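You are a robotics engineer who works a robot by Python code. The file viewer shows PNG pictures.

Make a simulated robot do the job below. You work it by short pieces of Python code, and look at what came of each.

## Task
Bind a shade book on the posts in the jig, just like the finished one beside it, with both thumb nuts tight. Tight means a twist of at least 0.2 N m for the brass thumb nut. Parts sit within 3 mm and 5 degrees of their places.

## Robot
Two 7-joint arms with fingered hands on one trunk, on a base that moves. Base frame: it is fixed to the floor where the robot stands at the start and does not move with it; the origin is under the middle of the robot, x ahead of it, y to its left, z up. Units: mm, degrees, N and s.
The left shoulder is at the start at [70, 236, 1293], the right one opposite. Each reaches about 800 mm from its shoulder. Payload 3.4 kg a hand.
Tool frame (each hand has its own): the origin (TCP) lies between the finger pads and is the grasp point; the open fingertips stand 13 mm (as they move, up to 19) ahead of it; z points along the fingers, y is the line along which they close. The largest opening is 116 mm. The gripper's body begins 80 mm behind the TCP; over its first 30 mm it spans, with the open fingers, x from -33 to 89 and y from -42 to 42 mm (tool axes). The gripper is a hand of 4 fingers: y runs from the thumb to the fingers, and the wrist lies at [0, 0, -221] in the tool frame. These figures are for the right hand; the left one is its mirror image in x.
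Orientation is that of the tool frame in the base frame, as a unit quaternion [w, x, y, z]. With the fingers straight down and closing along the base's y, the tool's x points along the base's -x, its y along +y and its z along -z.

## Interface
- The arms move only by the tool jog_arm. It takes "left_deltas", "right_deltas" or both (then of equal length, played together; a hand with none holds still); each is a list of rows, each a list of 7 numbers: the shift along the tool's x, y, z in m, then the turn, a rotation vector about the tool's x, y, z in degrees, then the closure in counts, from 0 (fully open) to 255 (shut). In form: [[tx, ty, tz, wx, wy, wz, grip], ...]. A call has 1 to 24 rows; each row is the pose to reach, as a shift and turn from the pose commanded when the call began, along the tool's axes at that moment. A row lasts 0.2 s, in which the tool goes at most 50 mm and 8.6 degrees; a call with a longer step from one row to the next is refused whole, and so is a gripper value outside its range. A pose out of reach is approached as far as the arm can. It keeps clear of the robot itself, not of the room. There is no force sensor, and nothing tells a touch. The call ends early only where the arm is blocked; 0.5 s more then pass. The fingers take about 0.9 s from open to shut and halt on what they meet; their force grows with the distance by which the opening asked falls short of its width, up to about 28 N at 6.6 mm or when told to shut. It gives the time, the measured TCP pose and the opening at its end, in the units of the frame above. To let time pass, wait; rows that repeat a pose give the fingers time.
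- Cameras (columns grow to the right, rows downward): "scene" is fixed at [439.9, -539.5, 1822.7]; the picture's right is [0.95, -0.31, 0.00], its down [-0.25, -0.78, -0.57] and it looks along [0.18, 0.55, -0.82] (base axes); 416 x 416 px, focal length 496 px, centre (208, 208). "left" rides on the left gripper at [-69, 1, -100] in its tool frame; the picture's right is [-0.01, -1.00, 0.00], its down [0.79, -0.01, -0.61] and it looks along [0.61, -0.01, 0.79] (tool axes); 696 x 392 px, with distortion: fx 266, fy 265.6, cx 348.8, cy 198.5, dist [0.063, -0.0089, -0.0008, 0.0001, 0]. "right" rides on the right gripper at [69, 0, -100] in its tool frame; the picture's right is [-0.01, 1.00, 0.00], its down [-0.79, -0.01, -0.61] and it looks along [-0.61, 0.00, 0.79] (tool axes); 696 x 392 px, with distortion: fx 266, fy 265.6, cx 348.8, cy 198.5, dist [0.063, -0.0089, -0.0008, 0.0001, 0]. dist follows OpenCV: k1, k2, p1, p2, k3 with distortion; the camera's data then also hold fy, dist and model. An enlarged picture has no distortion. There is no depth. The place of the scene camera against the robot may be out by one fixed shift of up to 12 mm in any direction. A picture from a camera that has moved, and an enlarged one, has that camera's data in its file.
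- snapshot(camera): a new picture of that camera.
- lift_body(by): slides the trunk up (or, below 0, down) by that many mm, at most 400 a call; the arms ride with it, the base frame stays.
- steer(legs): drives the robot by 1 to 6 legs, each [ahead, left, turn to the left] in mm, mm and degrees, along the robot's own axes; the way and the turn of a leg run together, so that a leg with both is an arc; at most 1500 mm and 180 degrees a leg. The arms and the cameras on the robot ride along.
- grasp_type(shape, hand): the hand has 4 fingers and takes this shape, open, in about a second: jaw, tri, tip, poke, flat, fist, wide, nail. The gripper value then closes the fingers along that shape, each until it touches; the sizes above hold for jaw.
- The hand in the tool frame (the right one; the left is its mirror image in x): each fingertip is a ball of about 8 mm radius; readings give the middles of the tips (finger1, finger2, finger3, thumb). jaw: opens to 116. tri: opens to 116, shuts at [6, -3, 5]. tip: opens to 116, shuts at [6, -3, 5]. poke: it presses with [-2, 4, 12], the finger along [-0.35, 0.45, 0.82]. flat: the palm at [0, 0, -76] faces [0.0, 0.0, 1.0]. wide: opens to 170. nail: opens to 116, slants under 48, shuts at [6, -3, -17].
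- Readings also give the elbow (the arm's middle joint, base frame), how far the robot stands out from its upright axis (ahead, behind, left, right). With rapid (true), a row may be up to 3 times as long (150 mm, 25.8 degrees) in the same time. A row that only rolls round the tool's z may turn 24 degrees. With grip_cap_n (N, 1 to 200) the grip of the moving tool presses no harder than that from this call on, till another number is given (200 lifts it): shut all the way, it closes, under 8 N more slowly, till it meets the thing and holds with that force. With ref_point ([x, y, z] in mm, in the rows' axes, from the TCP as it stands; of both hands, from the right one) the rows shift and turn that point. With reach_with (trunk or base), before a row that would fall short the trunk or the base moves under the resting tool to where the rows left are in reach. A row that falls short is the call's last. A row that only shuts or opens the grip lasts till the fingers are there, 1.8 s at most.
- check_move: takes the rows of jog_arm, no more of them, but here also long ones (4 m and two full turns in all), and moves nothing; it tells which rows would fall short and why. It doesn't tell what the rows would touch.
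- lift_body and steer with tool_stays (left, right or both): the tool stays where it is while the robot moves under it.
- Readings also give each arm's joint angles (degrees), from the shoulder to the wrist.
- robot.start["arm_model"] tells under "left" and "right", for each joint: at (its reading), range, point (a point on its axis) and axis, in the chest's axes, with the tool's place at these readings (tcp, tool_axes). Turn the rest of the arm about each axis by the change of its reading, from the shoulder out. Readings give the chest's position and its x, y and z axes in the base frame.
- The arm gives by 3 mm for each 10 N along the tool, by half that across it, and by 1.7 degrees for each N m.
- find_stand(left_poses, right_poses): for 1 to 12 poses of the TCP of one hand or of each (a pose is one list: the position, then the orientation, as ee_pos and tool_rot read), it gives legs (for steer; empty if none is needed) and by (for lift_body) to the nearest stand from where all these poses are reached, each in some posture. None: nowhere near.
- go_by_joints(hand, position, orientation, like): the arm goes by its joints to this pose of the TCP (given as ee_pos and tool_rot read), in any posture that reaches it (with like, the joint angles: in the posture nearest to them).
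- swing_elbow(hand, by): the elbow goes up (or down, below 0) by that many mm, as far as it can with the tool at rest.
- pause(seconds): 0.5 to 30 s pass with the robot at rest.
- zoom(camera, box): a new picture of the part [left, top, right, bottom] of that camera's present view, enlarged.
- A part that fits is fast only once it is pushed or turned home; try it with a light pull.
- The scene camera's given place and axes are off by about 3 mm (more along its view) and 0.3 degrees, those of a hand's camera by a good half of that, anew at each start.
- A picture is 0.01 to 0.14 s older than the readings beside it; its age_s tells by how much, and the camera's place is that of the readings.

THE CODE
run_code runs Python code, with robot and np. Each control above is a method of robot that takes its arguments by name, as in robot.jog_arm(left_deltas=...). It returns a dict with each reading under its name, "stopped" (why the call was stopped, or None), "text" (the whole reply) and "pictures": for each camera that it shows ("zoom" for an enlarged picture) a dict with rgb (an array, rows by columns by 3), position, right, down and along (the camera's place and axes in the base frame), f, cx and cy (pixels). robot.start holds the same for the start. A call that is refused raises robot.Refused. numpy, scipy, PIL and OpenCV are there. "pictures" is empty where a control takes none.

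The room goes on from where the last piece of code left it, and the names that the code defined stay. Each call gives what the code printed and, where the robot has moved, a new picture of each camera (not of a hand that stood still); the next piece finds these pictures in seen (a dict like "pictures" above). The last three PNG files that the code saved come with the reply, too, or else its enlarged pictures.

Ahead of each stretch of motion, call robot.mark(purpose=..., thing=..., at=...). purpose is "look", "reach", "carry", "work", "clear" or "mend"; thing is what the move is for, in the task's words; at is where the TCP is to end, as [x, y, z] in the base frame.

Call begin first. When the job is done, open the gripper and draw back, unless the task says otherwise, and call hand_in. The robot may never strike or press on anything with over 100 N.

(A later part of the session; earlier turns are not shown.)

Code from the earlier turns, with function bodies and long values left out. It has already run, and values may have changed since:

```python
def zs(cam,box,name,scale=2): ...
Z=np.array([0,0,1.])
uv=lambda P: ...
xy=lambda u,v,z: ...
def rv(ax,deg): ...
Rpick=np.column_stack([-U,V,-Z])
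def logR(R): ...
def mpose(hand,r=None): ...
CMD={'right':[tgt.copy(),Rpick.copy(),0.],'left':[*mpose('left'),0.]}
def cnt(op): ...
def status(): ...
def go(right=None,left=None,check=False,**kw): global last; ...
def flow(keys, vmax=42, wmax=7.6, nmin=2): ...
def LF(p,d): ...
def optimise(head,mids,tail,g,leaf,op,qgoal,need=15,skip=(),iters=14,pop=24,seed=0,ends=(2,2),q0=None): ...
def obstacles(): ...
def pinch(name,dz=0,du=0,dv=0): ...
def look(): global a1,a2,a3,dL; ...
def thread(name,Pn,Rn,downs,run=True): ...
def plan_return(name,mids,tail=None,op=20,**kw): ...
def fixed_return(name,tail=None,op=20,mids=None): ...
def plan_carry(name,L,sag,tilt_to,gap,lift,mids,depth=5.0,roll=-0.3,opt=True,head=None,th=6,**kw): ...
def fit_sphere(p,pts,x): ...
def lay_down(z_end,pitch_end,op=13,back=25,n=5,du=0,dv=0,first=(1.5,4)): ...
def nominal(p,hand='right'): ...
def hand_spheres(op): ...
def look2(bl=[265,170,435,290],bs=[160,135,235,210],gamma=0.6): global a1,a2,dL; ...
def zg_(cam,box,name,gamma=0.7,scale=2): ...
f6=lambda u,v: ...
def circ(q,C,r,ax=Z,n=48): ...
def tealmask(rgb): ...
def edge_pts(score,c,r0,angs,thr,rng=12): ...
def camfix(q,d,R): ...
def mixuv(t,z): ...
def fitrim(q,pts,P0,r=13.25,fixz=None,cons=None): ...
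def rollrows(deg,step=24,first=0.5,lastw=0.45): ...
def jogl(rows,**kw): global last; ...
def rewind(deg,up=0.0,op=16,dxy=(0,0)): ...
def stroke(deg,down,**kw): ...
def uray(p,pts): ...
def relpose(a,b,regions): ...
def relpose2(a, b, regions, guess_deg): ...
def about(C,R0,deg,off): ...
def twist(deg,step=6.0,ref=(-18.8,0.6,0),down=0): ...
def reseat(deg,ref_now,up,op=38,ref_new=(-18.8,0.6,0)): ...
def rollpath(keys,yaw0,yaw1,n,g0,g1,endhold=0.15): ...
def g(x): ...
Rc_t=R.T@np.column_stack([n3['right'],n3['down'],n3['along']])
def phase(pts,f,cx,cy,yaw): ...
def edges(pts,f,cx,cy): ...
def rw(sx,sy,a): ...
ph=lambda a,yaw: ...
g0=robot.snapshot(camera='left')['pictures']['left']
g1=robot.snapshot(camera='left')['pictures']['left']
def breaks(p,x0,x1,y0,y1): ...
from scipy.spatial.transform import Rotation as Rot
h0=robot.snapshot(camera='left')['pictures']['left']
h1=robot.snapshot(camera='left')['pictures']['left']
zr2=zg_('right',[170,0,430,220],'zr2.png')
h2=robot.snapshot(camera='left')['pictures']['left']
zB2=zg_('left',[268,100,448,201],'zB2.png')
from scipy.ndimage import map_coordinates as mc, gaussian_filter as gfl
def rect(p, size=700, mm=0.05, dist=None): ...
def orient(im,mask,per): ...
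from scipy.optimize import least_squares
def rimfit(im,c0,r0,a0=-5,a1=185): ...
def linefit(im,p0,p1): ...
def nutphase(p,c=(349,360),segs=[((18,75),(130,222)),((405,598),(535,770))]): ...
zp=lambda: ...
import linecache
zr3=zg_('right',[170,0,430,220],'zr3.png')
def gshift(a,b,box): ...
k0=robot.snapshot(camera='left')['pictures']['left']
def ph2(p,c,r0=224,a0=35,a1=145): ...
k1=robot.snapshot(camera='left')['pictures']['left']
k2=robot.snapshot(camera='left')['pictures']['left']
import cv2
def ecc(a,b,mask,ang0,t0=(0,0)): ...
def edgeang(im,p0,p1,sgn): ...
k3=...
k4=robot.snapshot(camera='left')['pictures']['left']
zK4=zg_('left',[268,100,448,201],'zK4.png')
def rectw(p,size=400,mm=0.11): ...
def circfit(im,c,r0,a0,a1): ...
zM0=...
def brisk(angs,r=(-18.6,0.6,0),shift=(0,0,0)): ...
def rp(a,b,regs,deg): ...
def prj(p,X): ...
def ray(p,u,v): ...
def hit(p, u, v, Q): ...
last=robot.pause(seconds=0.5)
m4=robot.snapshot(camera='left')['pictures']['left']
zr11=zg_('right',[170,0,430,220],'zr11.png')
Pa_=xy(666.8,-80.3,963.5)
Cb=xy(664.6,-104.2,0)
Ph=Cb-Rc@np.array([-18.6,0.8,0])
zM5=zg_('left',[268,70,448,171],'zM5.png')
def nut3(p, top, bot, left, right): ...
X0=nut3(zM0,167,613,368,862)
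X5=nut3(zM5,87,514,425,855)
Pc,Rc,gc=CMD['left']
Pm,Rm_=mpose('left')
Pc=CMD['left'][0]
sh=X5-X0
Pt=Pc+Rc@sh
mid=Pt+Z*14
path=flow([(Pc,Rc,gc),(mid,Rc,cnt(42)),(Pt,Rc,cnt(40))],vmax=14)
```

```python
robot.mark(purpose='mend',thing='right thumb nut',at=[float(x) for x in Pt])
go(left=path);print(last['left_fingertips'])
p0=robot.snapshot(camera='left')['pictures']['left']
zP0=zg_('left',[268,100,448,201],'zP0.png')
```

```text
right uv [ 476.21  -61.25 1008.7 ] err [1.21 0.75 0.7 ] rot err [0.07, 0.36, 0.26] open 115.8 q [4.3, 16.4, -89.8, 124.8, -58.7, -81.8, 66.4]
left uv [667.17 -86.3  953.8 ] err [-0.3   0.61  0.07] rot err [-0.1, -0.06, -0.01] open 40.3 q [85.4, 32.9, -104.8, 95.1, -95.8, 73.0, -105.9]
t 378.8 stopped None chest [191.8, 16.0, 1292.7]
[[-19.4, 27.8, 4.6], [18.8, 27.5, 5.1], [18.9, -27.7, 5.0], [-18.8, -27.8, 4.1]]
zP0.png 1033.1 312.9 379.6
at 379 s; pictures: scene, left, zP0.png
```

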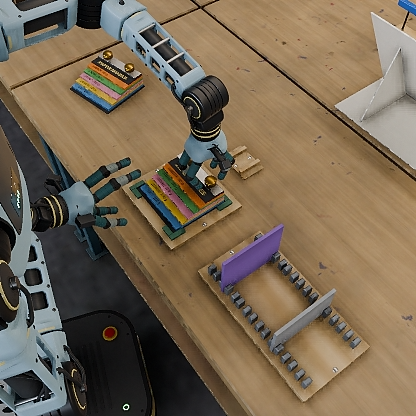

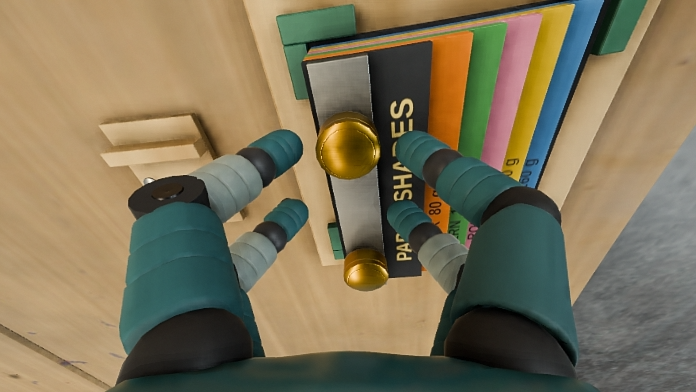

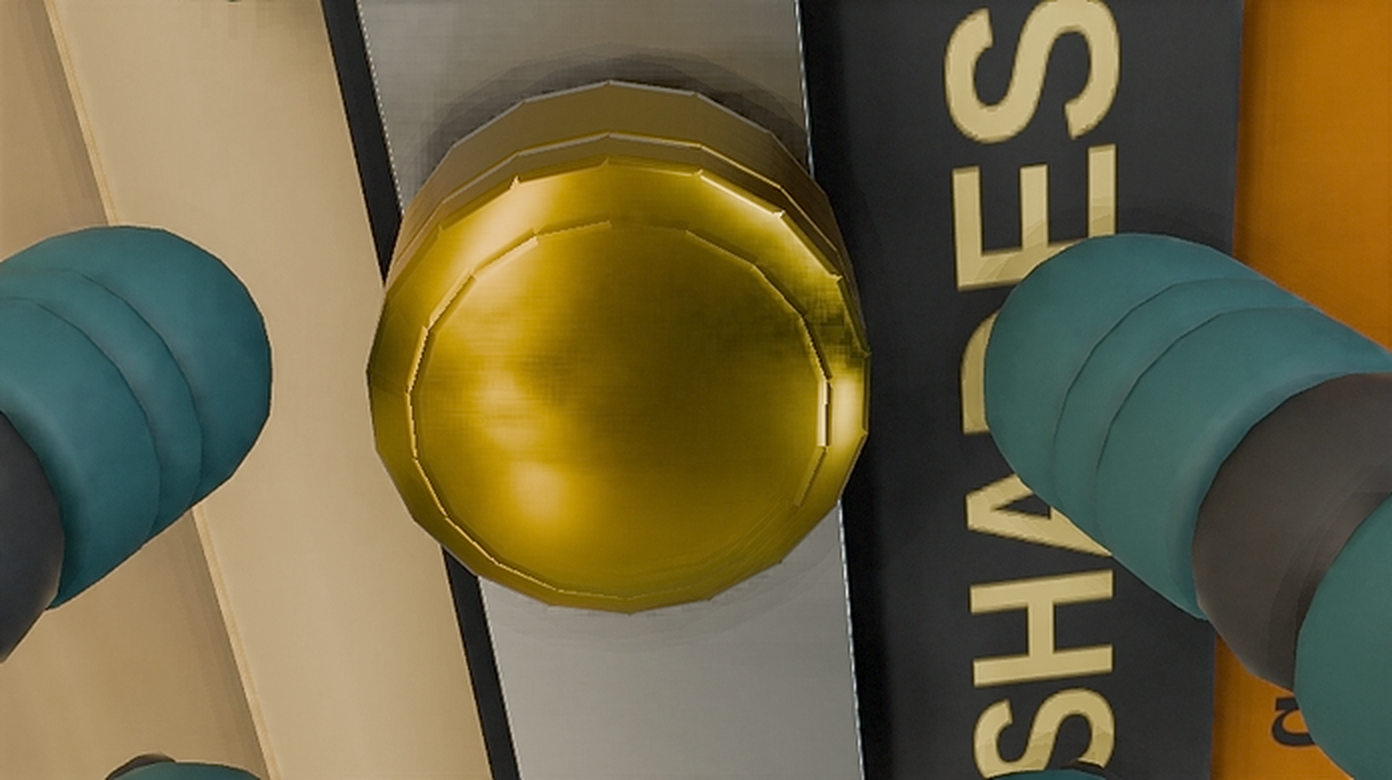

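```python
nut3(zP0,159,613,367,872)
sx,sy=-0.0010,0.0003
robot.mark(purpose='work',thing='right thumb nut',at=[float(x) for x in CMD['left'][0]+CMD['left'][1]@np.array([-1,0.3,0.5])])
g_=cnt(19)
jogl([[sx,sy,0.0002,0,0,0,cnt(30)],[sx,sy,0.0002,0,0,0,g_]]+[[sx,sy,0.0002+0.00006*k,0,0,0,g_] for k in range(1,6)])
p1=robot.snapshot(camera='left')['pictures']['left']
zP1=zg_('left',[268,100,448,201],'zP1.png')
REG15=[([(90,110),(200,105),(215,160),(100,175)],895),([(0,200),(110,200),(100,380),(0,380)],882.5),([(270,10),(360,3),(360,40),(305,45),(305,100),(285,100)],900),([(440,25),(600,5),(545,175),(480,150),(445,125)],920),([(310,60),(430,42),(425,125),(385,125),(375,105),(315,105)],938),([(595,3),(655,3),(620,60),(590,60)],900)]
x=rp(p0,p1,REG15,0)
```

```text
depths 98.2 97.5 nut in tool [-17.95   0.91  -2.15]
right uv [ 476.4   -60.99 1008.6 ] err [1.4  1.01 0.6 ] rot err [0.07, 0.36, 0.26] open 115.8 q [4.3, 16.4, -89.8, 124.8, -58.7, -81.8, 66.4]
left uv [667.33 -86.78 953.4 ] err [-0.3   1.16  0.17] rot err [-0.26, -0.02, -0.01] open 19.5 q [85.4, 32.7, -104.8, 95.0, -95.8, 73.0, -105.8]
t 381.2 stopped None chest [191.9, 16.5, 1292.8]
[[-19.4, 19.1, 4.3], [19.6, 7.2, 1.4], [18.8, -8.1, 0.3], [-18.0, -18.7, 3.3]]
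zP1.png 1033.1 312.9 379.6
34 pts  shift [0.14, -0.38, -0.45] rot [-0.01, -0.06, -0.031] med res 0.06
at 381 s; pictures: scene, left, zP1.png
```

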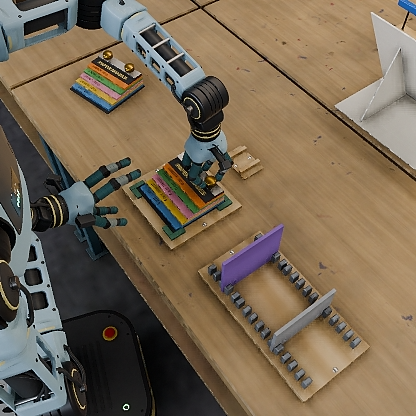

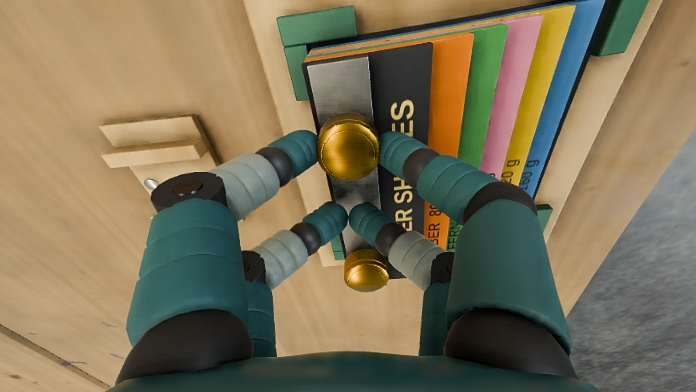

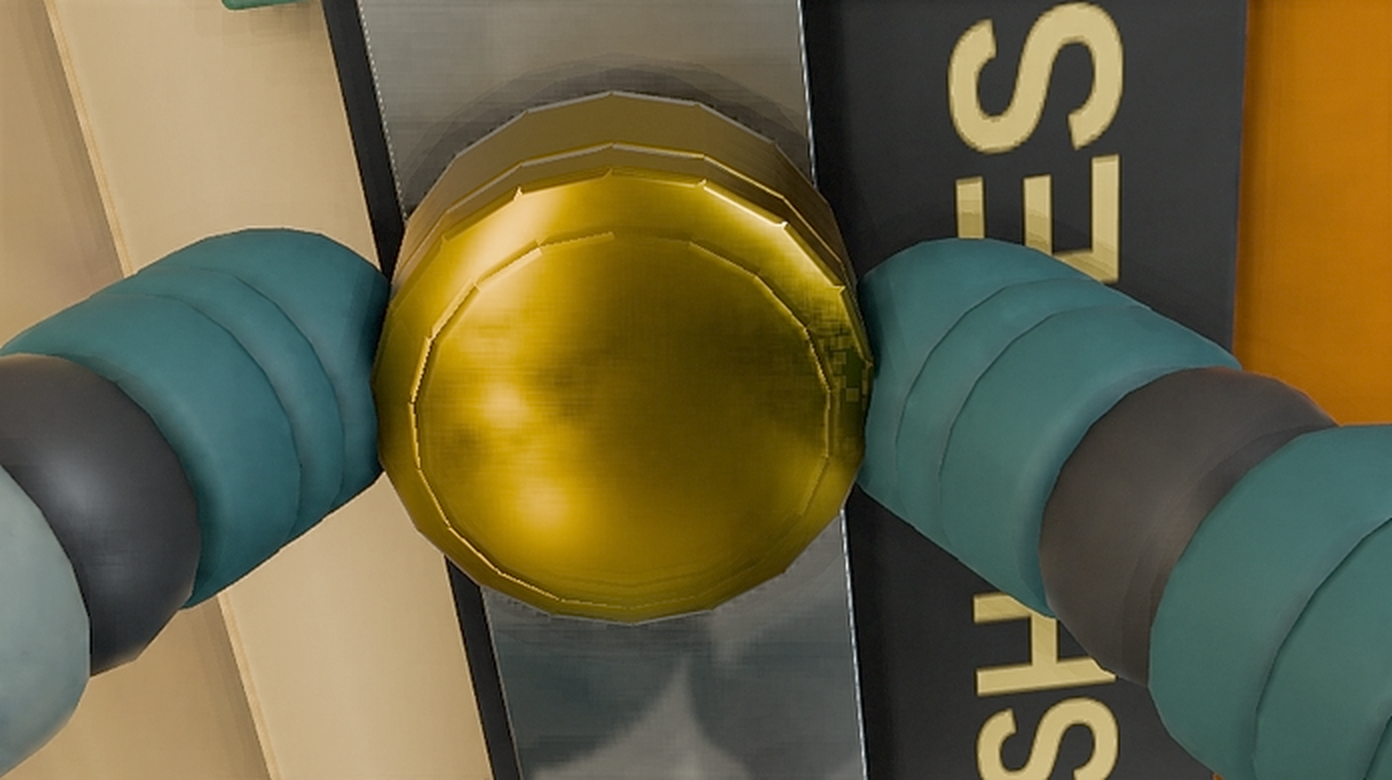

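```python
def brisk(angs,r=(-18.7,0.3,0),shift=(0,0,0),thing='right thumb nut'):
    Pc,Rc,gc=CMD['left'];r=np.array(r,float);C=Pc+Rc@r;path=[]
    for a in angs:
        R_=rv(Z,-a)@Rc;path.append((C-R_@r+Rc@np.array(shift,float)*a/angs[-1],R_,gc))
    robot.mark(purpose='work',thing=thing,at=[float(x) for x in path[-1][0]])
    go(left=path);print(last['left_fingertips'])
brisk((4.5,8.5),shift=(-0.3,0,0))
p2=robot.snapshot(camera='left')['pictures']['left']
zP2=zg_('left',[268,100,448,201],'zP2.png')
x=rp(p1,p2,REG15,8.5)
```

```text
right uv [ 476.43  -61.22 1008.6 ] err [1.43 0.78 0.6 ] rot err [0.07, 0.36, 0.26] open 115.8 q [4.3, 16.4, -89.9, 124.8, -58.7, -81.8, 66.4]
left uv [669.51 -87.5  952.1 ] err [-0.79  1.28 -1.13] rot err [-0.21, 0.15, 0.21] open 20.1 q [85.3, 32.5, -104.7, 94.3, -95.5, 72.9, -114.8]
t 382.3 stopped None chest [192.2, 16.1, 1292.7]
[[-20.1, 18.7, 5.4], [18.5, 7.2, 1.7], [18.8, -8.1, 0.3], [-19.1, -18.9, 4.3]]
zP2.png 1033.1 312.9 379.6
40 pts  shift [-7.25, -1.48, 0.08] rot [-0.046, 0.105, -8.423] med res 0.55
at 382 s; pictures: scene, left, zP2.png
```

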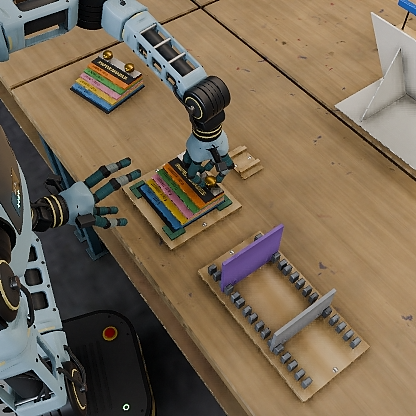

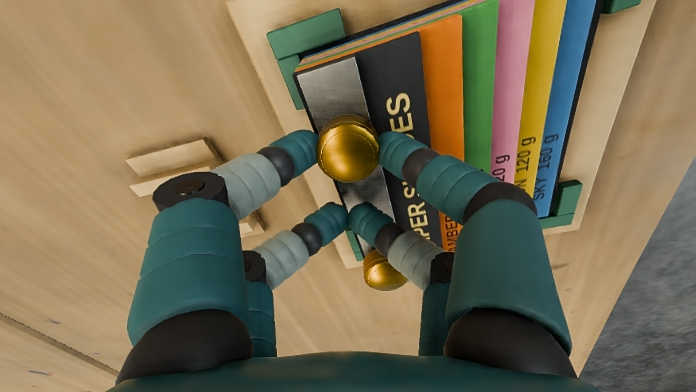

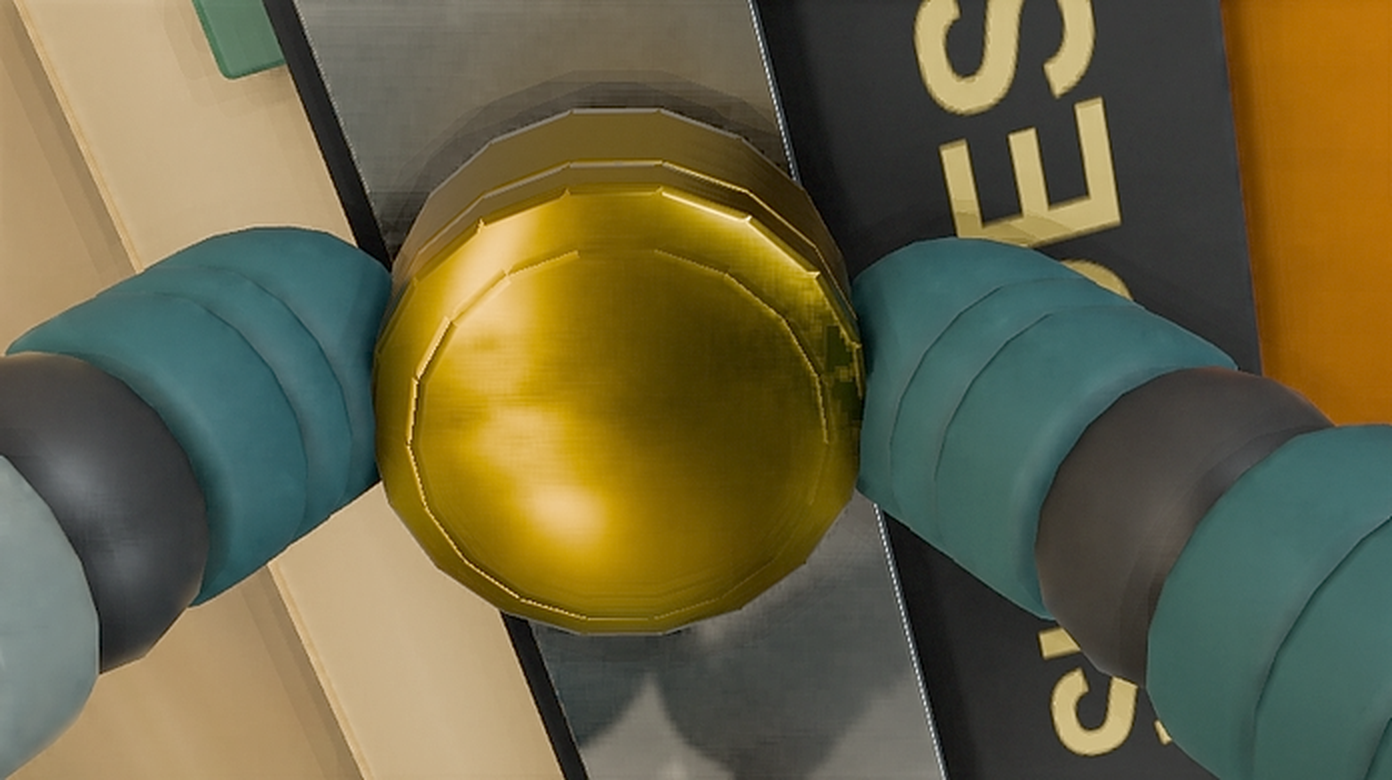

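```python
def relpose3(a,b,show=False):
    Rm=np.column_stack([a['right'],a['down'],a['along']]);Rb=np.column_stack([b['right'],b['down'],b['along']])
    K=np.array([[a['f'],0,a['cx']],[0,a.get('fy',a['f']),a['cy']],[0,0,1]]);D=np.array(a['dist'])
    def nz(x):
        g=np.log(cv2.cvtColor(x['rgb'],cv2.COLOR_RGB2GRAY).astype(np.float32)+10);g=cv2.GaussianBlur(g,(0,0),0.8)-cv2.GaussianBlur(g,(0,0),5);return np.clip(128+g*150,0,255).astype(np.uint8)
    ga,gb=nz(a),nz(b)
    hand=np.zeros((392,696),np.uint8)
    cv2.fillPoly(hand,[np.array([(105,392),(112,190),(270,118),(308,105),(390,105),(425,120),(570,190),(595,392)],np.int32)],255)
    yy,xx=np.mgrid[:392,:696];allr=uray(a,np.c_[xx.ravel(),yy.ravel()])@Rm.T
    z=905;t=(z-a['position'][2])/np.minimum(allr[:,2],-1e-3);Wd=allr*t[:,None]+a['position'];c=(Wd-b['position'])@Rb
    px=cv2.projectPoints(c.reshape(-1,1,3),np.zeros(3),np.zeros(3),K,D)[0].reshape(392,696,2).astype(np.float32)
    gw=cv2.remap(gb,px[...,0],px[...,1],cv2.INTER_CUBIC,borderValue=128);hw=cv2.remap(hand,px[...,0],px[...,1],cv2.INTER_NEAREST,borderValue=255)
    m=255-cv2.dilate(np.maximum(hand,hw),np.ones((13,13),np.uint8));m[:7]=0;m[-7:]=0;m[:,:7]=0;m[:,-7:]=0
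    c0=cv2.goodFeaturesToTrack(ga,160,0.04,5,mask=m)
    d,st,er=cv2.calcOpticalFlowPyrLK(ga,gw,c0,None,winSize=(11,11),maxLevel=2);bk,st2,_=cv2.calcOpticalFlowPyrLK(gw,ga,d,None,winSize=(11,11),maxLevel=2)
    ok=(st.ravel()==1)&(st2.ravel()==1)&(np.linalg.norm((bk-c0).reshape(-1,2),axis=1)<0.15)
    d=d[ok].reshape(-1,2);c0=c0[ok].reshape(-1,2)
    pb=np.c_[mc(px[...,0],[d[:,1],d[:,0]],order=1),mc(px[...,1],[d[:,1],d[:,0]],order=1)]
    ra=uray(a,c0)@Rm.T;Y=uray(b,pb)[:,:2];n=len(Y)
    t0=b['position']-a['position'];w0=np.degrees(Rot.from_matrix(Rb@Rm.T).as_rotvec())
    def f(x):
        X=ra*((x[6:]-a['position'][2])/ra[:,2])[:,None]
        M=Rot.from_rotvec(np.radians(x[3:6])).as_matrix()@Rm;c=(X-x[:3])@M
        return np.r_[((c[:,:2]/c[:,2:]-Y)*266).ravel(),(x[6:]-910)/25*0.12,(x[:3]-t0)/1.0*0.12,(x[3:5]-w0[:2])/0.2*0.12]
    s=least_squares(f,np.r_[t0,w0,np.full(n,910.)],loss='cauchy',f_scale=0.2)
    print(n,'pts shift',s.x[:3],'rot',np.round(s.x[3:6],3).tolist(),'med res',round(float(np.median(abs(s.fun[:2*n]))),3),'reading',w0)
    return s.x[:6]
for nm,a,b in [('g0-g1 7',g0,g1),('h0-h1 7',h0,h1),('h0-h2 7',h0,h2),('k0-k1 7',k0,k1),('k2-k3 15',k2,k3),('h2-k4 22',h2,k4),('p0-p1 0',p0,p1),('p1-p2 8.5',p1,p2)]:
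    print(nm,end=' ');relpose3(a,b)
```

```text
g0-g1 7 151 pts shift [-7.4   1.04  0.37] rot [-0.177, -0.273, -6.849] med res 0.018 reading [-0.03 -0.18 -6.76]
h0-h1 7 92 pts shift [-5.21  4.02 -1.55] rot [-0.112, -0.101, -6.328] med res 0.033 reading [ 0.07 -0.01 -6.4 ]
h0-h2 7 92 pts shift [-7.29  2.65 -0.01] rot [-0.287, -0.049, -6.813] med res 0.006 reading [-0.02  0.15 -6.74]
k0-k1 7 110 pts shift [-7.62  1.33 -0.55] rot [0.202, -0.498, -6.899] med res 0.023 reading [-0.03 -0.31 -6.77]
k2-k3 15 89 pts shift [-12.47   6.34  -0.8 ] rot [0.816, 0.067, -15.027] med res 0.02 reading [  0.33   0.31 -15.08]
h2-k4 22 66 pts shift [-18.59   7.94   0.51] rot [0.032, -0.162, -22.386] med res 0.023 reading [ -0.02  -0.04 -22.06]
p0-p1 0 21 pts shift [ 0.32 -0.55 -0.58] rot [0.05, 0.002, -0.041] med res 0.04 reading [-0.02 -0.06 -0.03]
p1-p2 8.5 21 pts shift [-7.84 -1.47 -0.16] rot [-0.02, -0.068, -8.451] med res 0.019 reading [ 0.06  0.03 -8.41]
at 382 s; pictures: none, as the robot has not moved
```

```python
brisk((0.8,1.7,2.4,2.8,3.0),r=(-18.7,0.3,0))
p3=robot.snapshot(camera='left')['pictures']['left']
zP3=zg_('left',[268,100,448,201],'zP3.png')
relpose3(p2,p3);relpose3(p1,p3)
```

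```text
right uv [ 476.37  -61.09 1008.6 ] err [1.37 0.91 0.6 ] rot err [0.07, 0.36, 0.26] open 115.8 q [4.3, 16.4, -89.8, 124.8, -58.7, -81.8, 66.4]
left uv [670.3  -88.61 953.1 ] err [-0.94  0.46 -0.13] rot err [0.15, -0.05, 0.29] open 20.5 q [85.4, 32.0, -104.8, 93.6, -95.3, 73.2, -117.8]
t 384.0 stopped None chest [191.9, 16.2, 1292.7]
[[-19.0, 18.0, 4.5], [17.9, 8.6, 1.3], [18.6, -9.2, 2.2], [-18.6, -18.6, 4.0]]
zP3.png 1033.1 312.9 379.6
36 pts shift [-2.27 -1.32 -0.5 ] rot [0.537, -0.021, -2.85] med res 0.031 reading [ 0.3   0.21 -2.81]
15 pts shift [-9.53 -2.27 -0.55] rot [0.313, 0.083, -11.213] med res 0.022 reading [  0.34   0.25 -11.22]
at 384 s; pictures: scene, zP3.png
```

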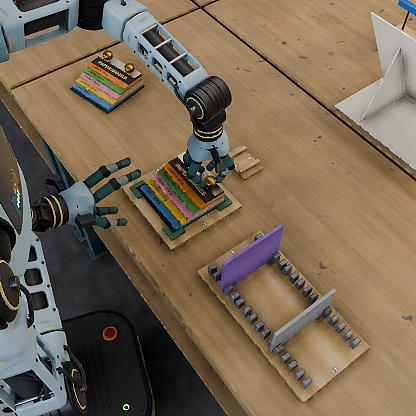

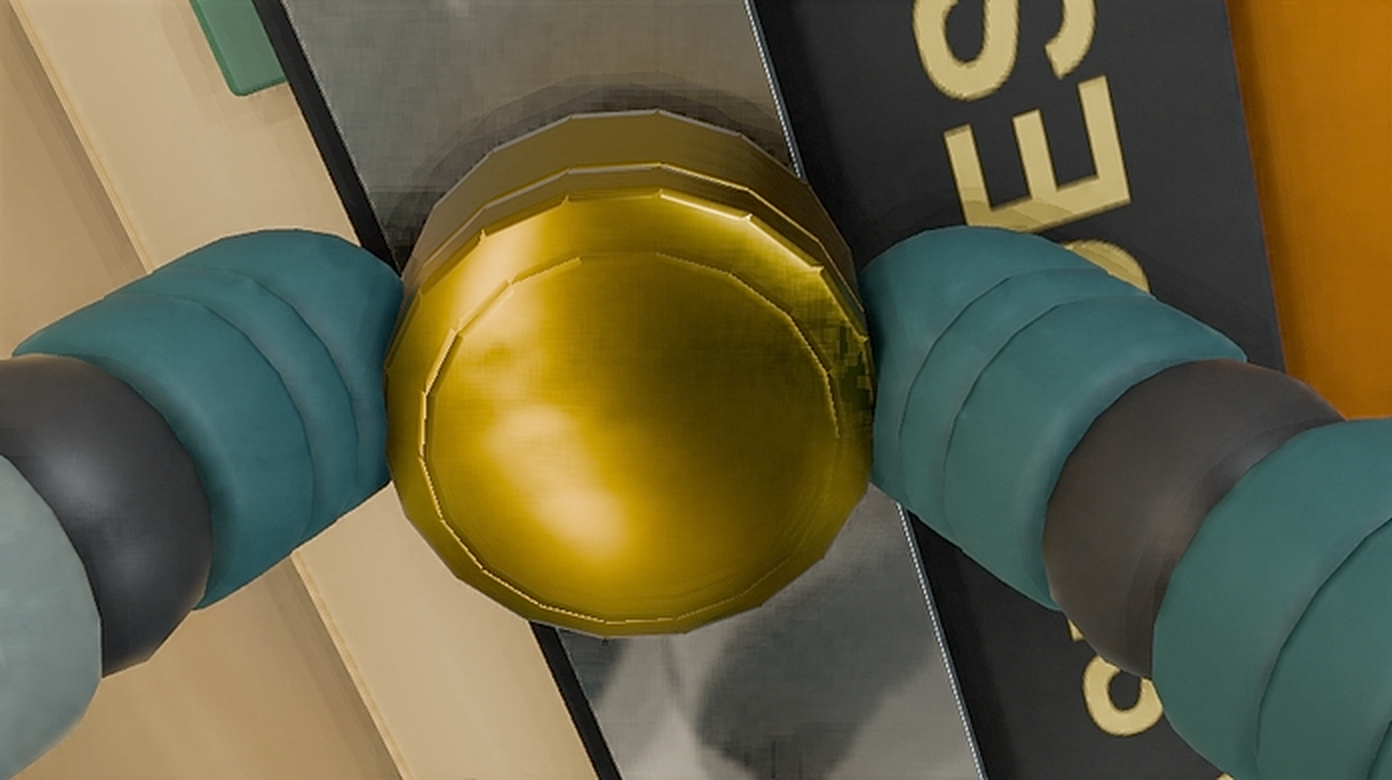

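```python
brisk((0.9,2.1,3.3,4.4,5.2,5.7,6.0),r=(-18.6,0.1,0))
p4=robot.snapshot(camera='left')['pictures']['left']
zP4=zg_('left',[268,100,448,201],'zP4.png')
relpose3(p3,p4)
def padrows(p):
    a=p['rgb'].astype(float);t=gfl((a[...,1]-a[...,0])/(a.sum(-1)+20),0.8);out=[]
    for x0,x1 in((60,200),(420,560)):
        ys=[]
        for x in range(x0,x1):
            col=t[95:170,x];i=np.argmax(col>0.06)
            ys.append(95+i-1+(0.06-col[i-1])/(col[i]-col[i-1]+1e-9) if i>0 else 999)
        out.append(np.sort(ys)[:8].mean())
    return out
for nm in ['zB0','zB1','zK0','zK1','zK3','zM1','zP0','zP1','zP2','zP3','zP4']:
    l,r_=padrows(globals()[nm]);print(nm,round(l,1),round(r_,1),'skew mm',round((l-r_)/9.1,2))
```

```text
right uv [ 476.4   -61.31 1008.6 ] err [1.4  0.69 0.6 ] rot err [0.07, 0.36, 0.26] open 115.8 q [4.3, 16.4, -89.9, 124.8, -58.7, -81.8, 66.4]
left uv [672.67 -90.66 953.1 ] err [-0.37 -0.86 -0.13] rot err [-0.04, 0.11, 0.13] open 19.3 q [85.4, 31.8, -104.7, 93.1, -95.2, 73.1, -124.2]
t 386.2 stopped None chest [192.2, 16.0, 1292.7]
[[-19.0, 18.0, 4.5], [18.9, 7.0, 1.0], [19.3, -8.4, 1.7], [-18.2, -19.3, 5.1]]
zP4.png 1033.1 312.9 379.6
46 pts shift [-5.96 -0.09  0.4 ] rot [0.031, -0.131, -6.174] med res 0.008 reading [-0.12 -0.02 -6.13]
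zB0 114.4 115.7 skew mm -0.14
zB1 117.5 123.5 skew mm -0.67
zK0 98.1 122.4 skew mm -2.67
zK1 100.9 125.6 skew mm -2.71
zK3 99.8 123.2 skew mm -2.57
zM1 116.2 117.4 skew mm -0.14
zP0 113.6 117.2 skew mm -0.4
zP1 114.7 117.7 skew mm -0.33
zP2 113.8 117.1 skew mm -0.36
zP3 115.0 111.5 skew mm 0.39
zP4 114.8 113.5 skew mm 0.14
at 386 s; pictures: scene, left, zP4.png
```

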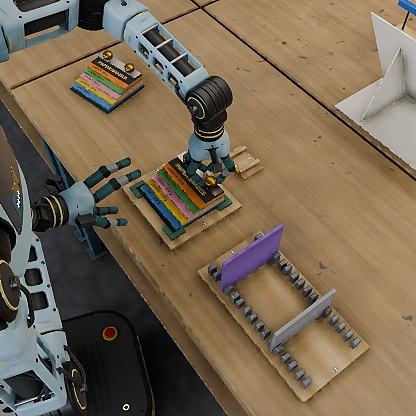

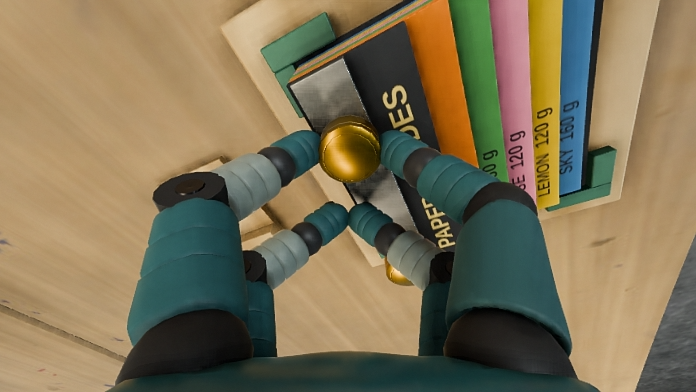

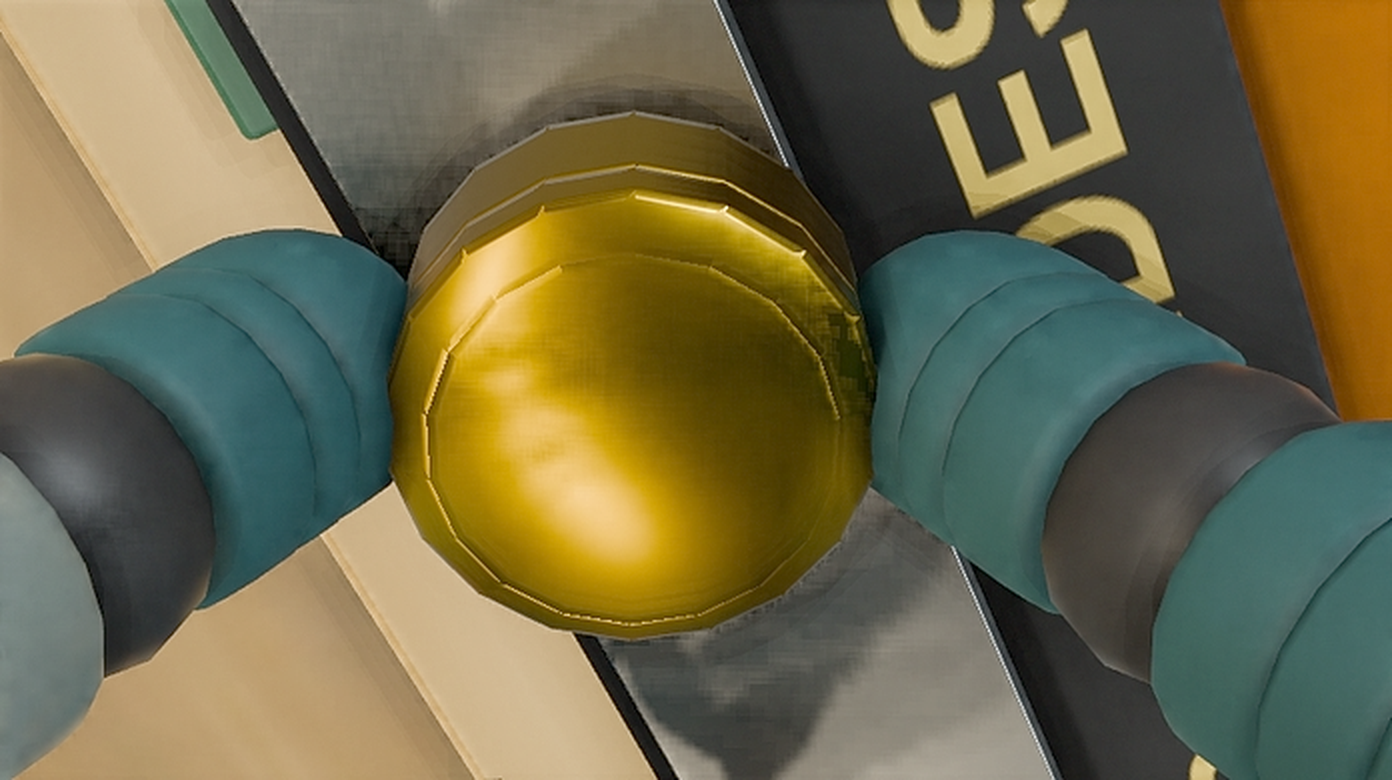

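```python
def tozoom(p):
    f,cx,cy=1033.1,312.9,379.6
    yy,xx=np.mgrid[:390,:696];c=np.stack([(xx-cx)/f,(yy-cy)/f,np.ones_like(xx,float)],-1)
    K=np.array([[p['f'],0,p['cx']],[0,p.get('fy',p['f']),p['cy']],[0,0,1]])
    px=cv2.projectPoints(c.reshape(-1,1,3),np.zeros(3),np.zeros(3),K,np.array(p['dist']))[0].reshape(390,696,2).astype(np.float32)
    return cv2.remap(p['rgb'],px[...,0],px[...,1],cv2.INTER_CUBIC)
def feat(im):
    a=im.astype(np.float32);return gfl(np.clip((a[...,1]-a[...,0])/(a.sum(-1)+20),0,0.1),1.5)
ref=feat(tozoom(p1))
def track(im,box):
    l,t,r_,b=box;T=ref[t:b,l:r_];F=feat(im);x0=max(l-45,0);y0=t-20
    S=F[y0:b+20,x0:min(r_+45,696)];Rr_=cv2.matchTemplate(S,T,cv2.TM_CCOEFF_NORMED);j,i=np.unravel_index(Rr_.argmax(),Rr_.shape)
    dy=0.5*(Rr_[j-1,i]-Rr_[j+1,i])/(Rr_[j-1,i]-2*Rr_[j,i]+Rr_[j+1,i]) if 0<j<Rr_.shape[0]-1 else 0
    return (x0+i-l)/9.1,(y0+j+dy-t)/9.1
for nm in ['b1','b2','b3','b4','b5','c0','c1','c2','d0','g0','g1','h0','h1','k0','k1','k3','m1','p1','p2','p3','p4']:
    im=tozoom(globals()[nm]);L_=track(im,(30,170,140,320));R_=track(im,(480,170,610,330))
    print(nm,'left',np.round(L_,2),'right',np.round(R_,2),'gap',round(37.8+R_[0]-L_[0],1),'skew',round(L_[1]-R_[1],2))
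```

```text
b1 left [-2.09  0.11] right [ 0.88 -0.13] gap 40.8 skew 0.24
b2 left [0.11 0.26] right [-1.43  0.12] gap 36.3 skew 0.14
b3 left [0.33 0.22] right [-1.32  0.1 ] gap 36.2 skew 0.12
b4 left [0.33 0.33] right [-1.21 -0.15] gap 36.3 skew 0.49
b5 left [0.99 0.53] right [-1.43  0.18] gap 35.4 skew 0.35
c0 left [-1.32  0.44] right [-0.44  0.1 ] gap 38.7 skew 0.34
c1 left [2.31 0.89] right [-3.52  0.4 ] gap 32.0 skew 0.49
c2 left [2.75 0.95] right [-3.74  0.23] gap 31.3 skew 0.72
d0 left [0.99 0.38] right [ 0.11 -0.1 ] gap 36.9 skew 0.48
g0 left [-0.33  0.2 ] right [-1.87  0.24] gap 36.3 skew -0.03
g1 left [-0.33  0.21] right [-1.65 -0.32] gap 36.5 skew 0.54
h0 left [-2.42 -0.08] right [ 1.1  -0.23] gap 41.3 skew 0.16
h1 left [3.3  0.58] right [-4.29  0.78] gap 30.2 skew -0.2
k0 left [0.77 0.13] right [-0.55  0.66] gap 36.5 skew -0.53
k1 left [3.63 0.56] right [-3.19  0.99] gap 31.0 skew -0.43
k3 left [3.96 0.61] right [-2.86  0.77] gap 31.0 skew -0.16
m1 left [2.86 0.13] right [-1.43  0.47] gap 33.5 skew -0.33
p1 left [0. 0.] right [0. 0.] gap 37.8 skew -0.0
p2 left [ 0.55 -0.1 ] right [-0.33  0.31] gap 36.9 skew -0.41
p3 left [0.77 0.08] right [ 0.11 -0.15] gap 37.1 skew 0.23
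p4 left [0.99 0.09] right [0.   0.04] gap 36.8 skew 0.04
at 386 s; pictures: none, as the robot has not moved
```

```python
S_={'b1':([(514,186),(603,168),(693,177),(774,218),(833,281)],-59),
'b2':([(459,208),(542,173),(635,170),(724,197),(796,252),(840,323)],-75),
'b3':([(460,213),(543,176),(637,173),(726,200),(797,254)],-92),
'b4':([(453,222),(535,180),(629,173),(720,197),(792,247)],-122),
'b5':([(427,199),(502,147),(593,122),(689,133),(773,173),(836,237)],-142),
'c0':([(448,231),(531,195),(622,186),(711,213),(781,266),(826,335)],-110),
'c1':([(481,228),(569,197),(664,200),(752,234),(817,295)],-130),
'c2':([(503,300),(587,277),(676,281),(760,319)],-148),
'e0':([(455,205),(537,170),(631,163),(718,190),(790,240),(836,310),(853,387)],-75)}
for k,(pts,yaw) in S_.items():
    a,w=edges(pts,1033.1,312.9,379.6);ph_=np.degrees(np.angle((w*np.exp(1j*np.radians(a*18))).sum()))/18
    print(k,'tool phase',round(ph_%20,1),'world phase',round((ph_-yaw)%20,1))
def yawof(p):
    Rm=np.column_stack([p['right'],p['down'],p['along']]);Rt=Rm@Rc_t.T
    return np.degrees(Rot.from_matrix(Rt@Rpick.T).as_rotvec())[2]
for k in ['a2','b0','b1','b2','b3','b4','b5','c0','c1','c2','d0','d1','e0','g0','g1','g2','h0','h1','h2','k0','k1','k2','k3','k4','m0','m1','m2','p0','p1','p2','p3','p4']:
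    print(k,round(yawof(globals()[k]),2),end=' | ')
print()
for a,b,d in [('b0','b1',0),('b1','b2',16),('b2','b3',17),('b3','b4',30),('b4','b5',20),('c0','c1',20),('c1','c2',18)]:
    print(a,b,d,end=' ')
    try: relpose3(globals()[a],globals()[b])
    except Exception as e: print('fail')
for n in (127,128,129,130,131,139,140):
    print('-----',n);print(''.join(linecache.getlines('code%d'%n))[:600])
```

```text
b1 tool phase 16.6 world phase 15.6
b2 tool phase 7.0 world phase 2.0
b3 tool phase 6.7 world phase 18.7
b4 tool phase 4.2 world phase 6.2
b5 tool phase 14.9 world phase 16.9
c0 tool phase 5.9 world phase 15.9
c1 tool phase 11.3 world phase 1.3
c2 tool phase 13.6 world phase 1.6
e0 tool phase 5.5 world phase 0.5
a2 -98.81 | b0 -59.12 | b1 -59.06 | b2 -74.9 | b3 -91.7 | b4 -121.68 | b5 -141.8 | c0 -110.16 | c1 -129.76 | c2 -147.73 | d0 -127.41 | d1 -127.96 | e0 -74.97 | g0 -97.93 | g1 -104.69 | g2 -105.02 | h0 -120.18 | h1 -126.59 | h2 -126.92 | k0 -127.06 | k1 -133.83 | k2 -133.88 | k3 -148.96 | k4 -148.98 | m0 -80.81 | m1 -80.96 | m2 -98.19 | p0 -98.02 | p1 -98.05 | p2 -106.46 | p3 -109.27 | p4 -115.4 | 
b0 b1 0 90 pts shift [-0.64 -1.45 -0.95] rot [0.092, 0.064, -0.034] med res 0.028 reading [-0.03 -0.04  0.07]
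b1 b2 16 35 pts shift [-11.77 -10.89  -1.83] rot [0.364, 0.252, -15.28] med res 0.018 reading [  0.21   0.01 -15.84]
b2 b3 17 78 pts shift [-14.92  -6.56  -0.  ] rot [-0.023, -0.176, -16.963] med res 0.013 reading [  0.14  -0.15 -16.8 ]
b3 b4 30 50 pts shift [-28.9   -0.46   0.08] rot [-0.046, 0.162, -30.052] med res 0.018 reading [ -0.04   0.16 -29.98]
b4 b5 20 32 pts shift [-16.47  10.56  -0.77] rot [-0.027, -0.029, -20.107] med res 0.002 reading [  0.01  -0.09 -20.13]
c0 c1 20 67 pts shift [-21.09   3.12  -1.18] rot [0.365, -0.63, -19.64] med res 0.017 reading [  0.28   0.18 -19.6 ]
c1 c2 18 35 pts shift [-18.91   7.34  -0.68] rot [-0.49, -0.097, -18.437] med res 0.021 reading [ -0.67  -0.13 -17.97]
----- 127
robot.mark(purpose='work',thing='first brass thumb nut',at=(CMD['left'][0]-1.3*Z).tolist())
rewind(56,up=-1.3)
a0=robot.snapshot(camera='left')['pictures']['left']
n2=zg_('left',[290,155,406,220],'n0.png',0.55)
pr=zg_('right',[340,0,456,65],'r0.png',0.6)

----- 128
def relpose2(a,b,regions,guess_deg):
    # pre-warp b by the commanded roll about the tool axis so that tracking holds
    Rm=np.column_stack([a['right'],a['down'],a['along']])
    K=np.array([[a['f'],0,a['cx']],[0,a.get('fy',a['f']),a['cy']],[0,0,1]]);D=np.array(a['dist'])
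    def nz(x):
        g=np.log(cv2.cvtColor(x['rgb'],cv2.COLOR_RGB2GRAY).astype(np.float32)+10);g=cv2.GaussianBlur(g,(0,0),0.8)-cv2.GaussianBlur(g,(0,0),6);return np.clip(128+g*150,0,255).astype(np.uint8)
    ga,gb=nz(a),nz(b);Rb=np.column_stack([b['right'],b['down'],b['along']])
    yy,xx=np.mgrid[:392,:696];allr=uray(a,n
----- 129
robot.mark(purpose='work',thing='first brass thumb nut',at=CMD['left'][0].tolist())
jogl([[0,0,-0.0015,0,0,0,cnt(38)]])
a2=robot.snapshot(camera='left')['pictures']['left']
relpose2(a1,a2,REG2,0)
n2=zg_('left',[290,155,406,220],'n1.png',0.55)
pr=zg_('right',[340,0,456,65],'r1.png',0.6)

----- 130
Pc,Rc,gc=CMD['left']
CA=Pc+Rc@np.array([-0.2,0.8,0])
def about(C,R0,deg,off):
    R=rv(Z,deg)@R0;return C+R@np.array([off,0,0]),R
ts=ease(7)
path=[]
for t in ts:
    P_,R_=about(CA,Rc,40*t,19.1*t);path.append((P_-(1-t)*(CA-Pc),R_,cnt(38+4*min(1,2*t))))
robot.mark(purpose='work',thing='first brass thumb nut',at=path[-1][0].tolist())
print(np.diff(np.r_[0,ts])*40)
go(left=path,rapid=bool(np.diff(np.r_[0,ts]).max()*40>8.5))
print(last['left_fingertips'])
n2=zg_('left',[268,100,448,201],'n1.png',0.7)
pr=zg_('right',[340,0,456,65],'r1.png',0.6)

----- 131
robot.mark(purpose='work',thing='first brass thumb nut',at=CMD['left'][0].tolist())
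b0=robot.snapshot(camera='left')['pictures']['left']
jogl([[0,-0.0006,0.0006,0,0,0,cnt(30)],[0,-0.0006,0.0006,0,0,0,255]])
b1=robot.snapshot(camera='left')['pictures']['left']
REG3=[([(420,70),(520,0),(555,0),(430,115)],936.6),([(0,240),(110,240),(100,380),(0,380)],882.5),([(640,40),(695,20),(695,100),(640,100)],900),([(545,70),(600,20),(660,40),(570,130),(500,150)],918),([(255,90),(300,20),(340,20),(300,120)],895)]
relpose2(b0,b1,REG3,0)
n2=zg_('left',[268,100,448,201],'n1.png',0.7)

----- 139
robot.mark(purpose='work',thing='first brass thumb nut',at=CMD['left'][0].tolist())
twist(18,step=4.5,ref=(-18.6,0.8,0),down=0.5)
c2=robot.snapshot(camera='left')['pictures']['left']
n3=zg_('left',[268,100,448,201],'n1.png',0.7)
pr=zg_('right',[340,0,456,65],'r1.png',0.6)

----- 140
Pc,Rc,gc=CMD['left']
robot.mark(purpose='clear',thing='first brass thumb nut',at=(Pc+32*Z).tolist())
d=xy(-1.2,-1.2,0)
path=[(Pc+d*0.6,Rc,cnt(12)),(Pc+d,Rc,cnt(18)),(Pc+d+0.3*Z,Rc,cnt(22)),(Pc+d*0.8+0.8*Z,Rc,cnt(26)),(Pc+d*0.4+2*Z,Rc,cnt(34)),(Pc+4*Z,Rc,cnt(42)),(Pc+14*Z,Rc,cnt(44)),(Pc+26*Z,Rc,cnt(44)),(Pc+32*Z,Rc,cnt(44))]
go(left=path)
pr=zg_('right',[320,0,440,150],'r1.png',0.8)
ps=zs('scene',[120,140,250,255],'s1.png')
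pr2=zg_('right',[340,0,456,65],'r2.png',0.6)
at 386 s; pictures: none, as the robot has not moved
```

```python
robot.mark(purpose='work',thing='right thumb nut',at=[float(x) for x in CMD['left'][0]-1.0*Z])
g_=cnt(8)
jogl([[0,0,0.0010*k/8,0,0,0,g_] for k in range(1,9)])
p5=robot.snapshot(camera='left')['pictures']['left']
zP5=zg_('left',[268,100,448,201],'zP5.png')
relpose3(p4,p5)
```

```text
right uv [ 475.68  -61.28 1008.8 ] err [0.68 0.72 0.8 ] rot err [0.07, 0.36, 0.26] open 115.8 q [4.3, 16.4, -89.8, 124.8, -58.7, -81.8, 66.4]
left uv [671.31 -88.42 952.6 ] err [-1.73  1.39  0.37] rot err [-0.15, 0.06, 0.21] open 18.2 q [85.2, 31.8, -104.8, 92.9, -95.3, 72.9, -124.4]
t 388.2 stopped None chest [190.3, 14.6, 1292.8]
[[-19.0, 18.0, 4.5], [18.6, 5.5, 0.2], [19.3, -4.6, 0.0], [-19.4, -18.0, 4.2]]
zP5.png 1033.1 312.9 379.6
64 pts shift [-1.08 -0.01 -0.66] rot [-0.003, -0.248, -0.018] med res 0.023 reading [-0.1  -0.26  0.1 ]
at 388 s; pictures: scene, zP5.png
```

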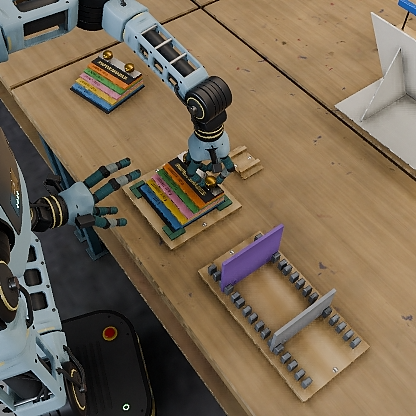

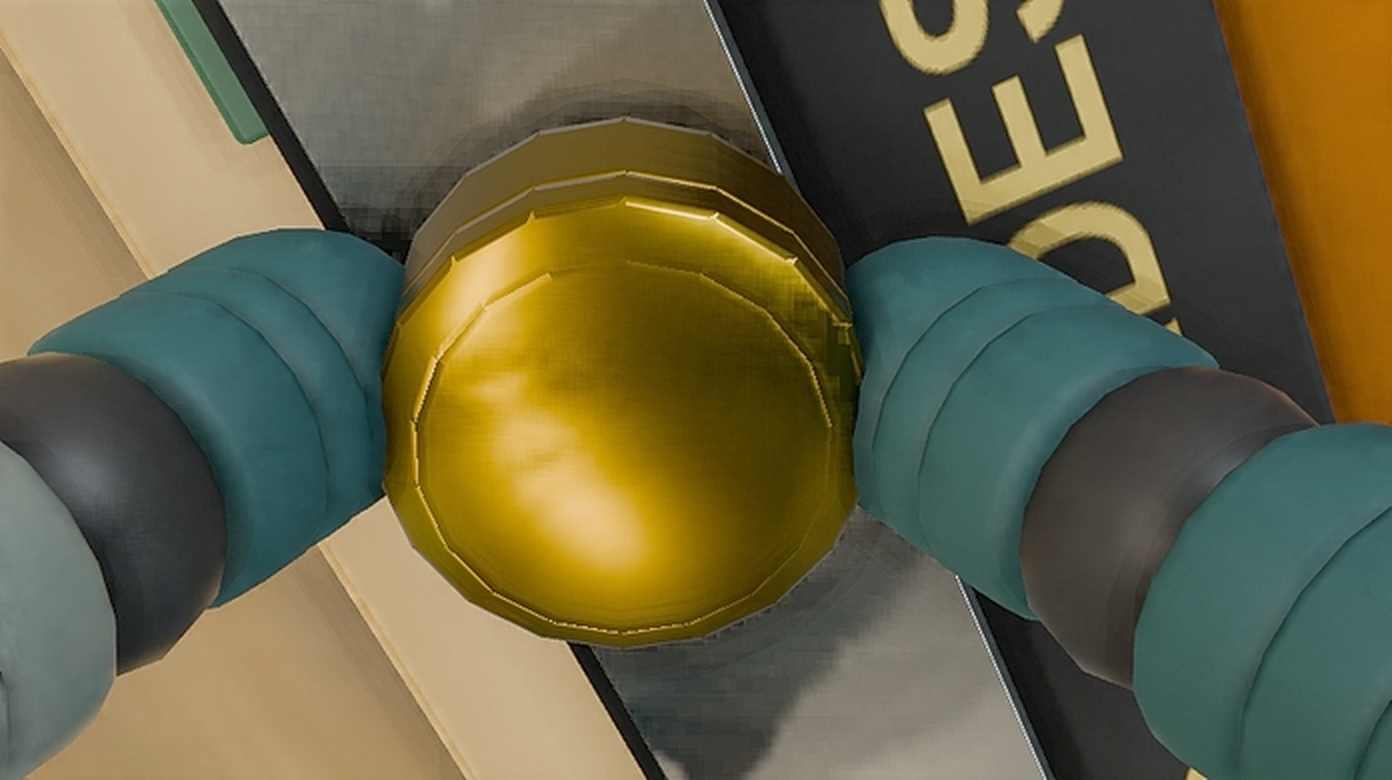

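```python
brisk((4,8.5,11.2,12.4,13.0),r=(-18.6,0.2,0))
p6=robot.snapshot(camera='left')['pictures']['left']
zP6=zg_('left',[268,100,448,201],'zP6.png')
relpose3(p5,p6);print('yaw',yawof(p6),'cmd',np.degrees(logR(CMD['left'][1]@Rpick.T))[2])
```

```text
right uv [ 474.22  -64.06 1008.7 ] err [-0.78 -2.06  0.7 ] rot err [0.16, 0.23, 0.24] open 115.8 q [4.4, 16.4, -89.8, 124.8, -58.6, -81.8, 66.4]
left uv [672.67 -94.77 952.7 ] err [-3.96 -2.78  0.47] rot err [0.18, -0.19, 0.15] open 16.4 q [85.3, 31.0, -104.8, 92.0, -95.1, 72.9, -137.5]
t 389.5 stopped None chest [191.8, 11.8, 1293.7]
[[-18.9, 13.0, 3.5], [18.5, 3.3, -1.3], [18.3, -2.4, -1.1], [-18.9, -14.2, 3.5]]
zP6.png 1033.1 312.9 379.6
60 pts shift [-13.21  -2.61  -1.6 ] rot [0.63, -0.24, -13.002] med res 0.03 reading [  0.3    0.07 -13.02]
yaw -128.32473578589202 cmd -128.4999999999999
at 390 s; pictures: scene, left, zP6.png
```

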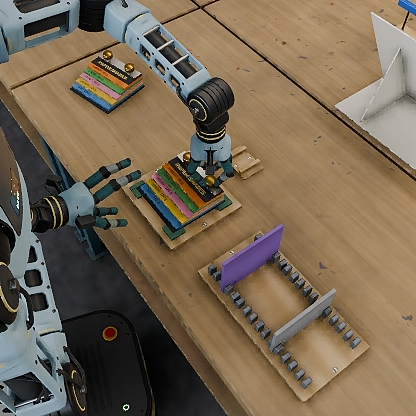

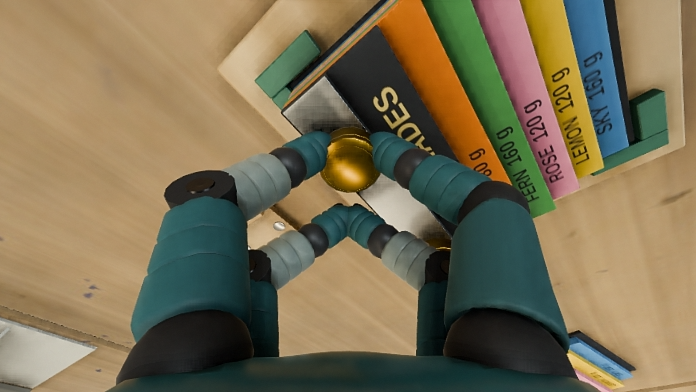

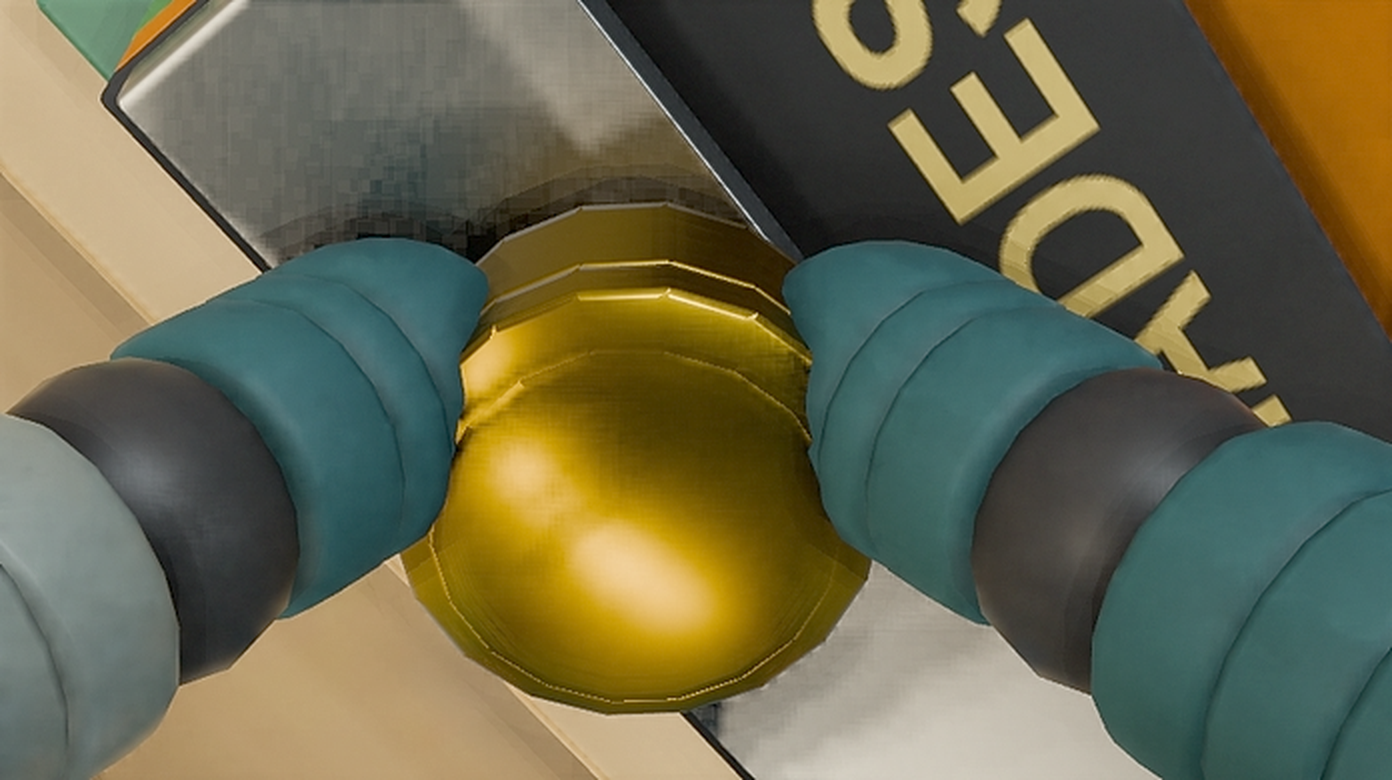

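```python
p7=robot.snapshot(camera='left')['pictures']['left'];print(uv(np.array(p7['position'])),uv(np.array(p6['position'])))
zP7=zg_('left',[268,100,448,201],'zP7.png')
zr14=zg_('right',[170,0,430,220],'zr14.png')
zs9=zs('scene',[120,140,250,255],'zs9.png')
```

```text
[ 629.8  -149.54 1051.6 ] [ 629.8  -149.54 1051.6 ]
zP7.png 1033.1 312.9 379.6
zr14.png 484.5 433.1 350.2
zs9.png (416, 416, 3) {'f': 1587.8, 'cx': 281.6, 'cy': 241.6}
at 390 s; pictures: zP7.png, zr14.png, zs9.png
```

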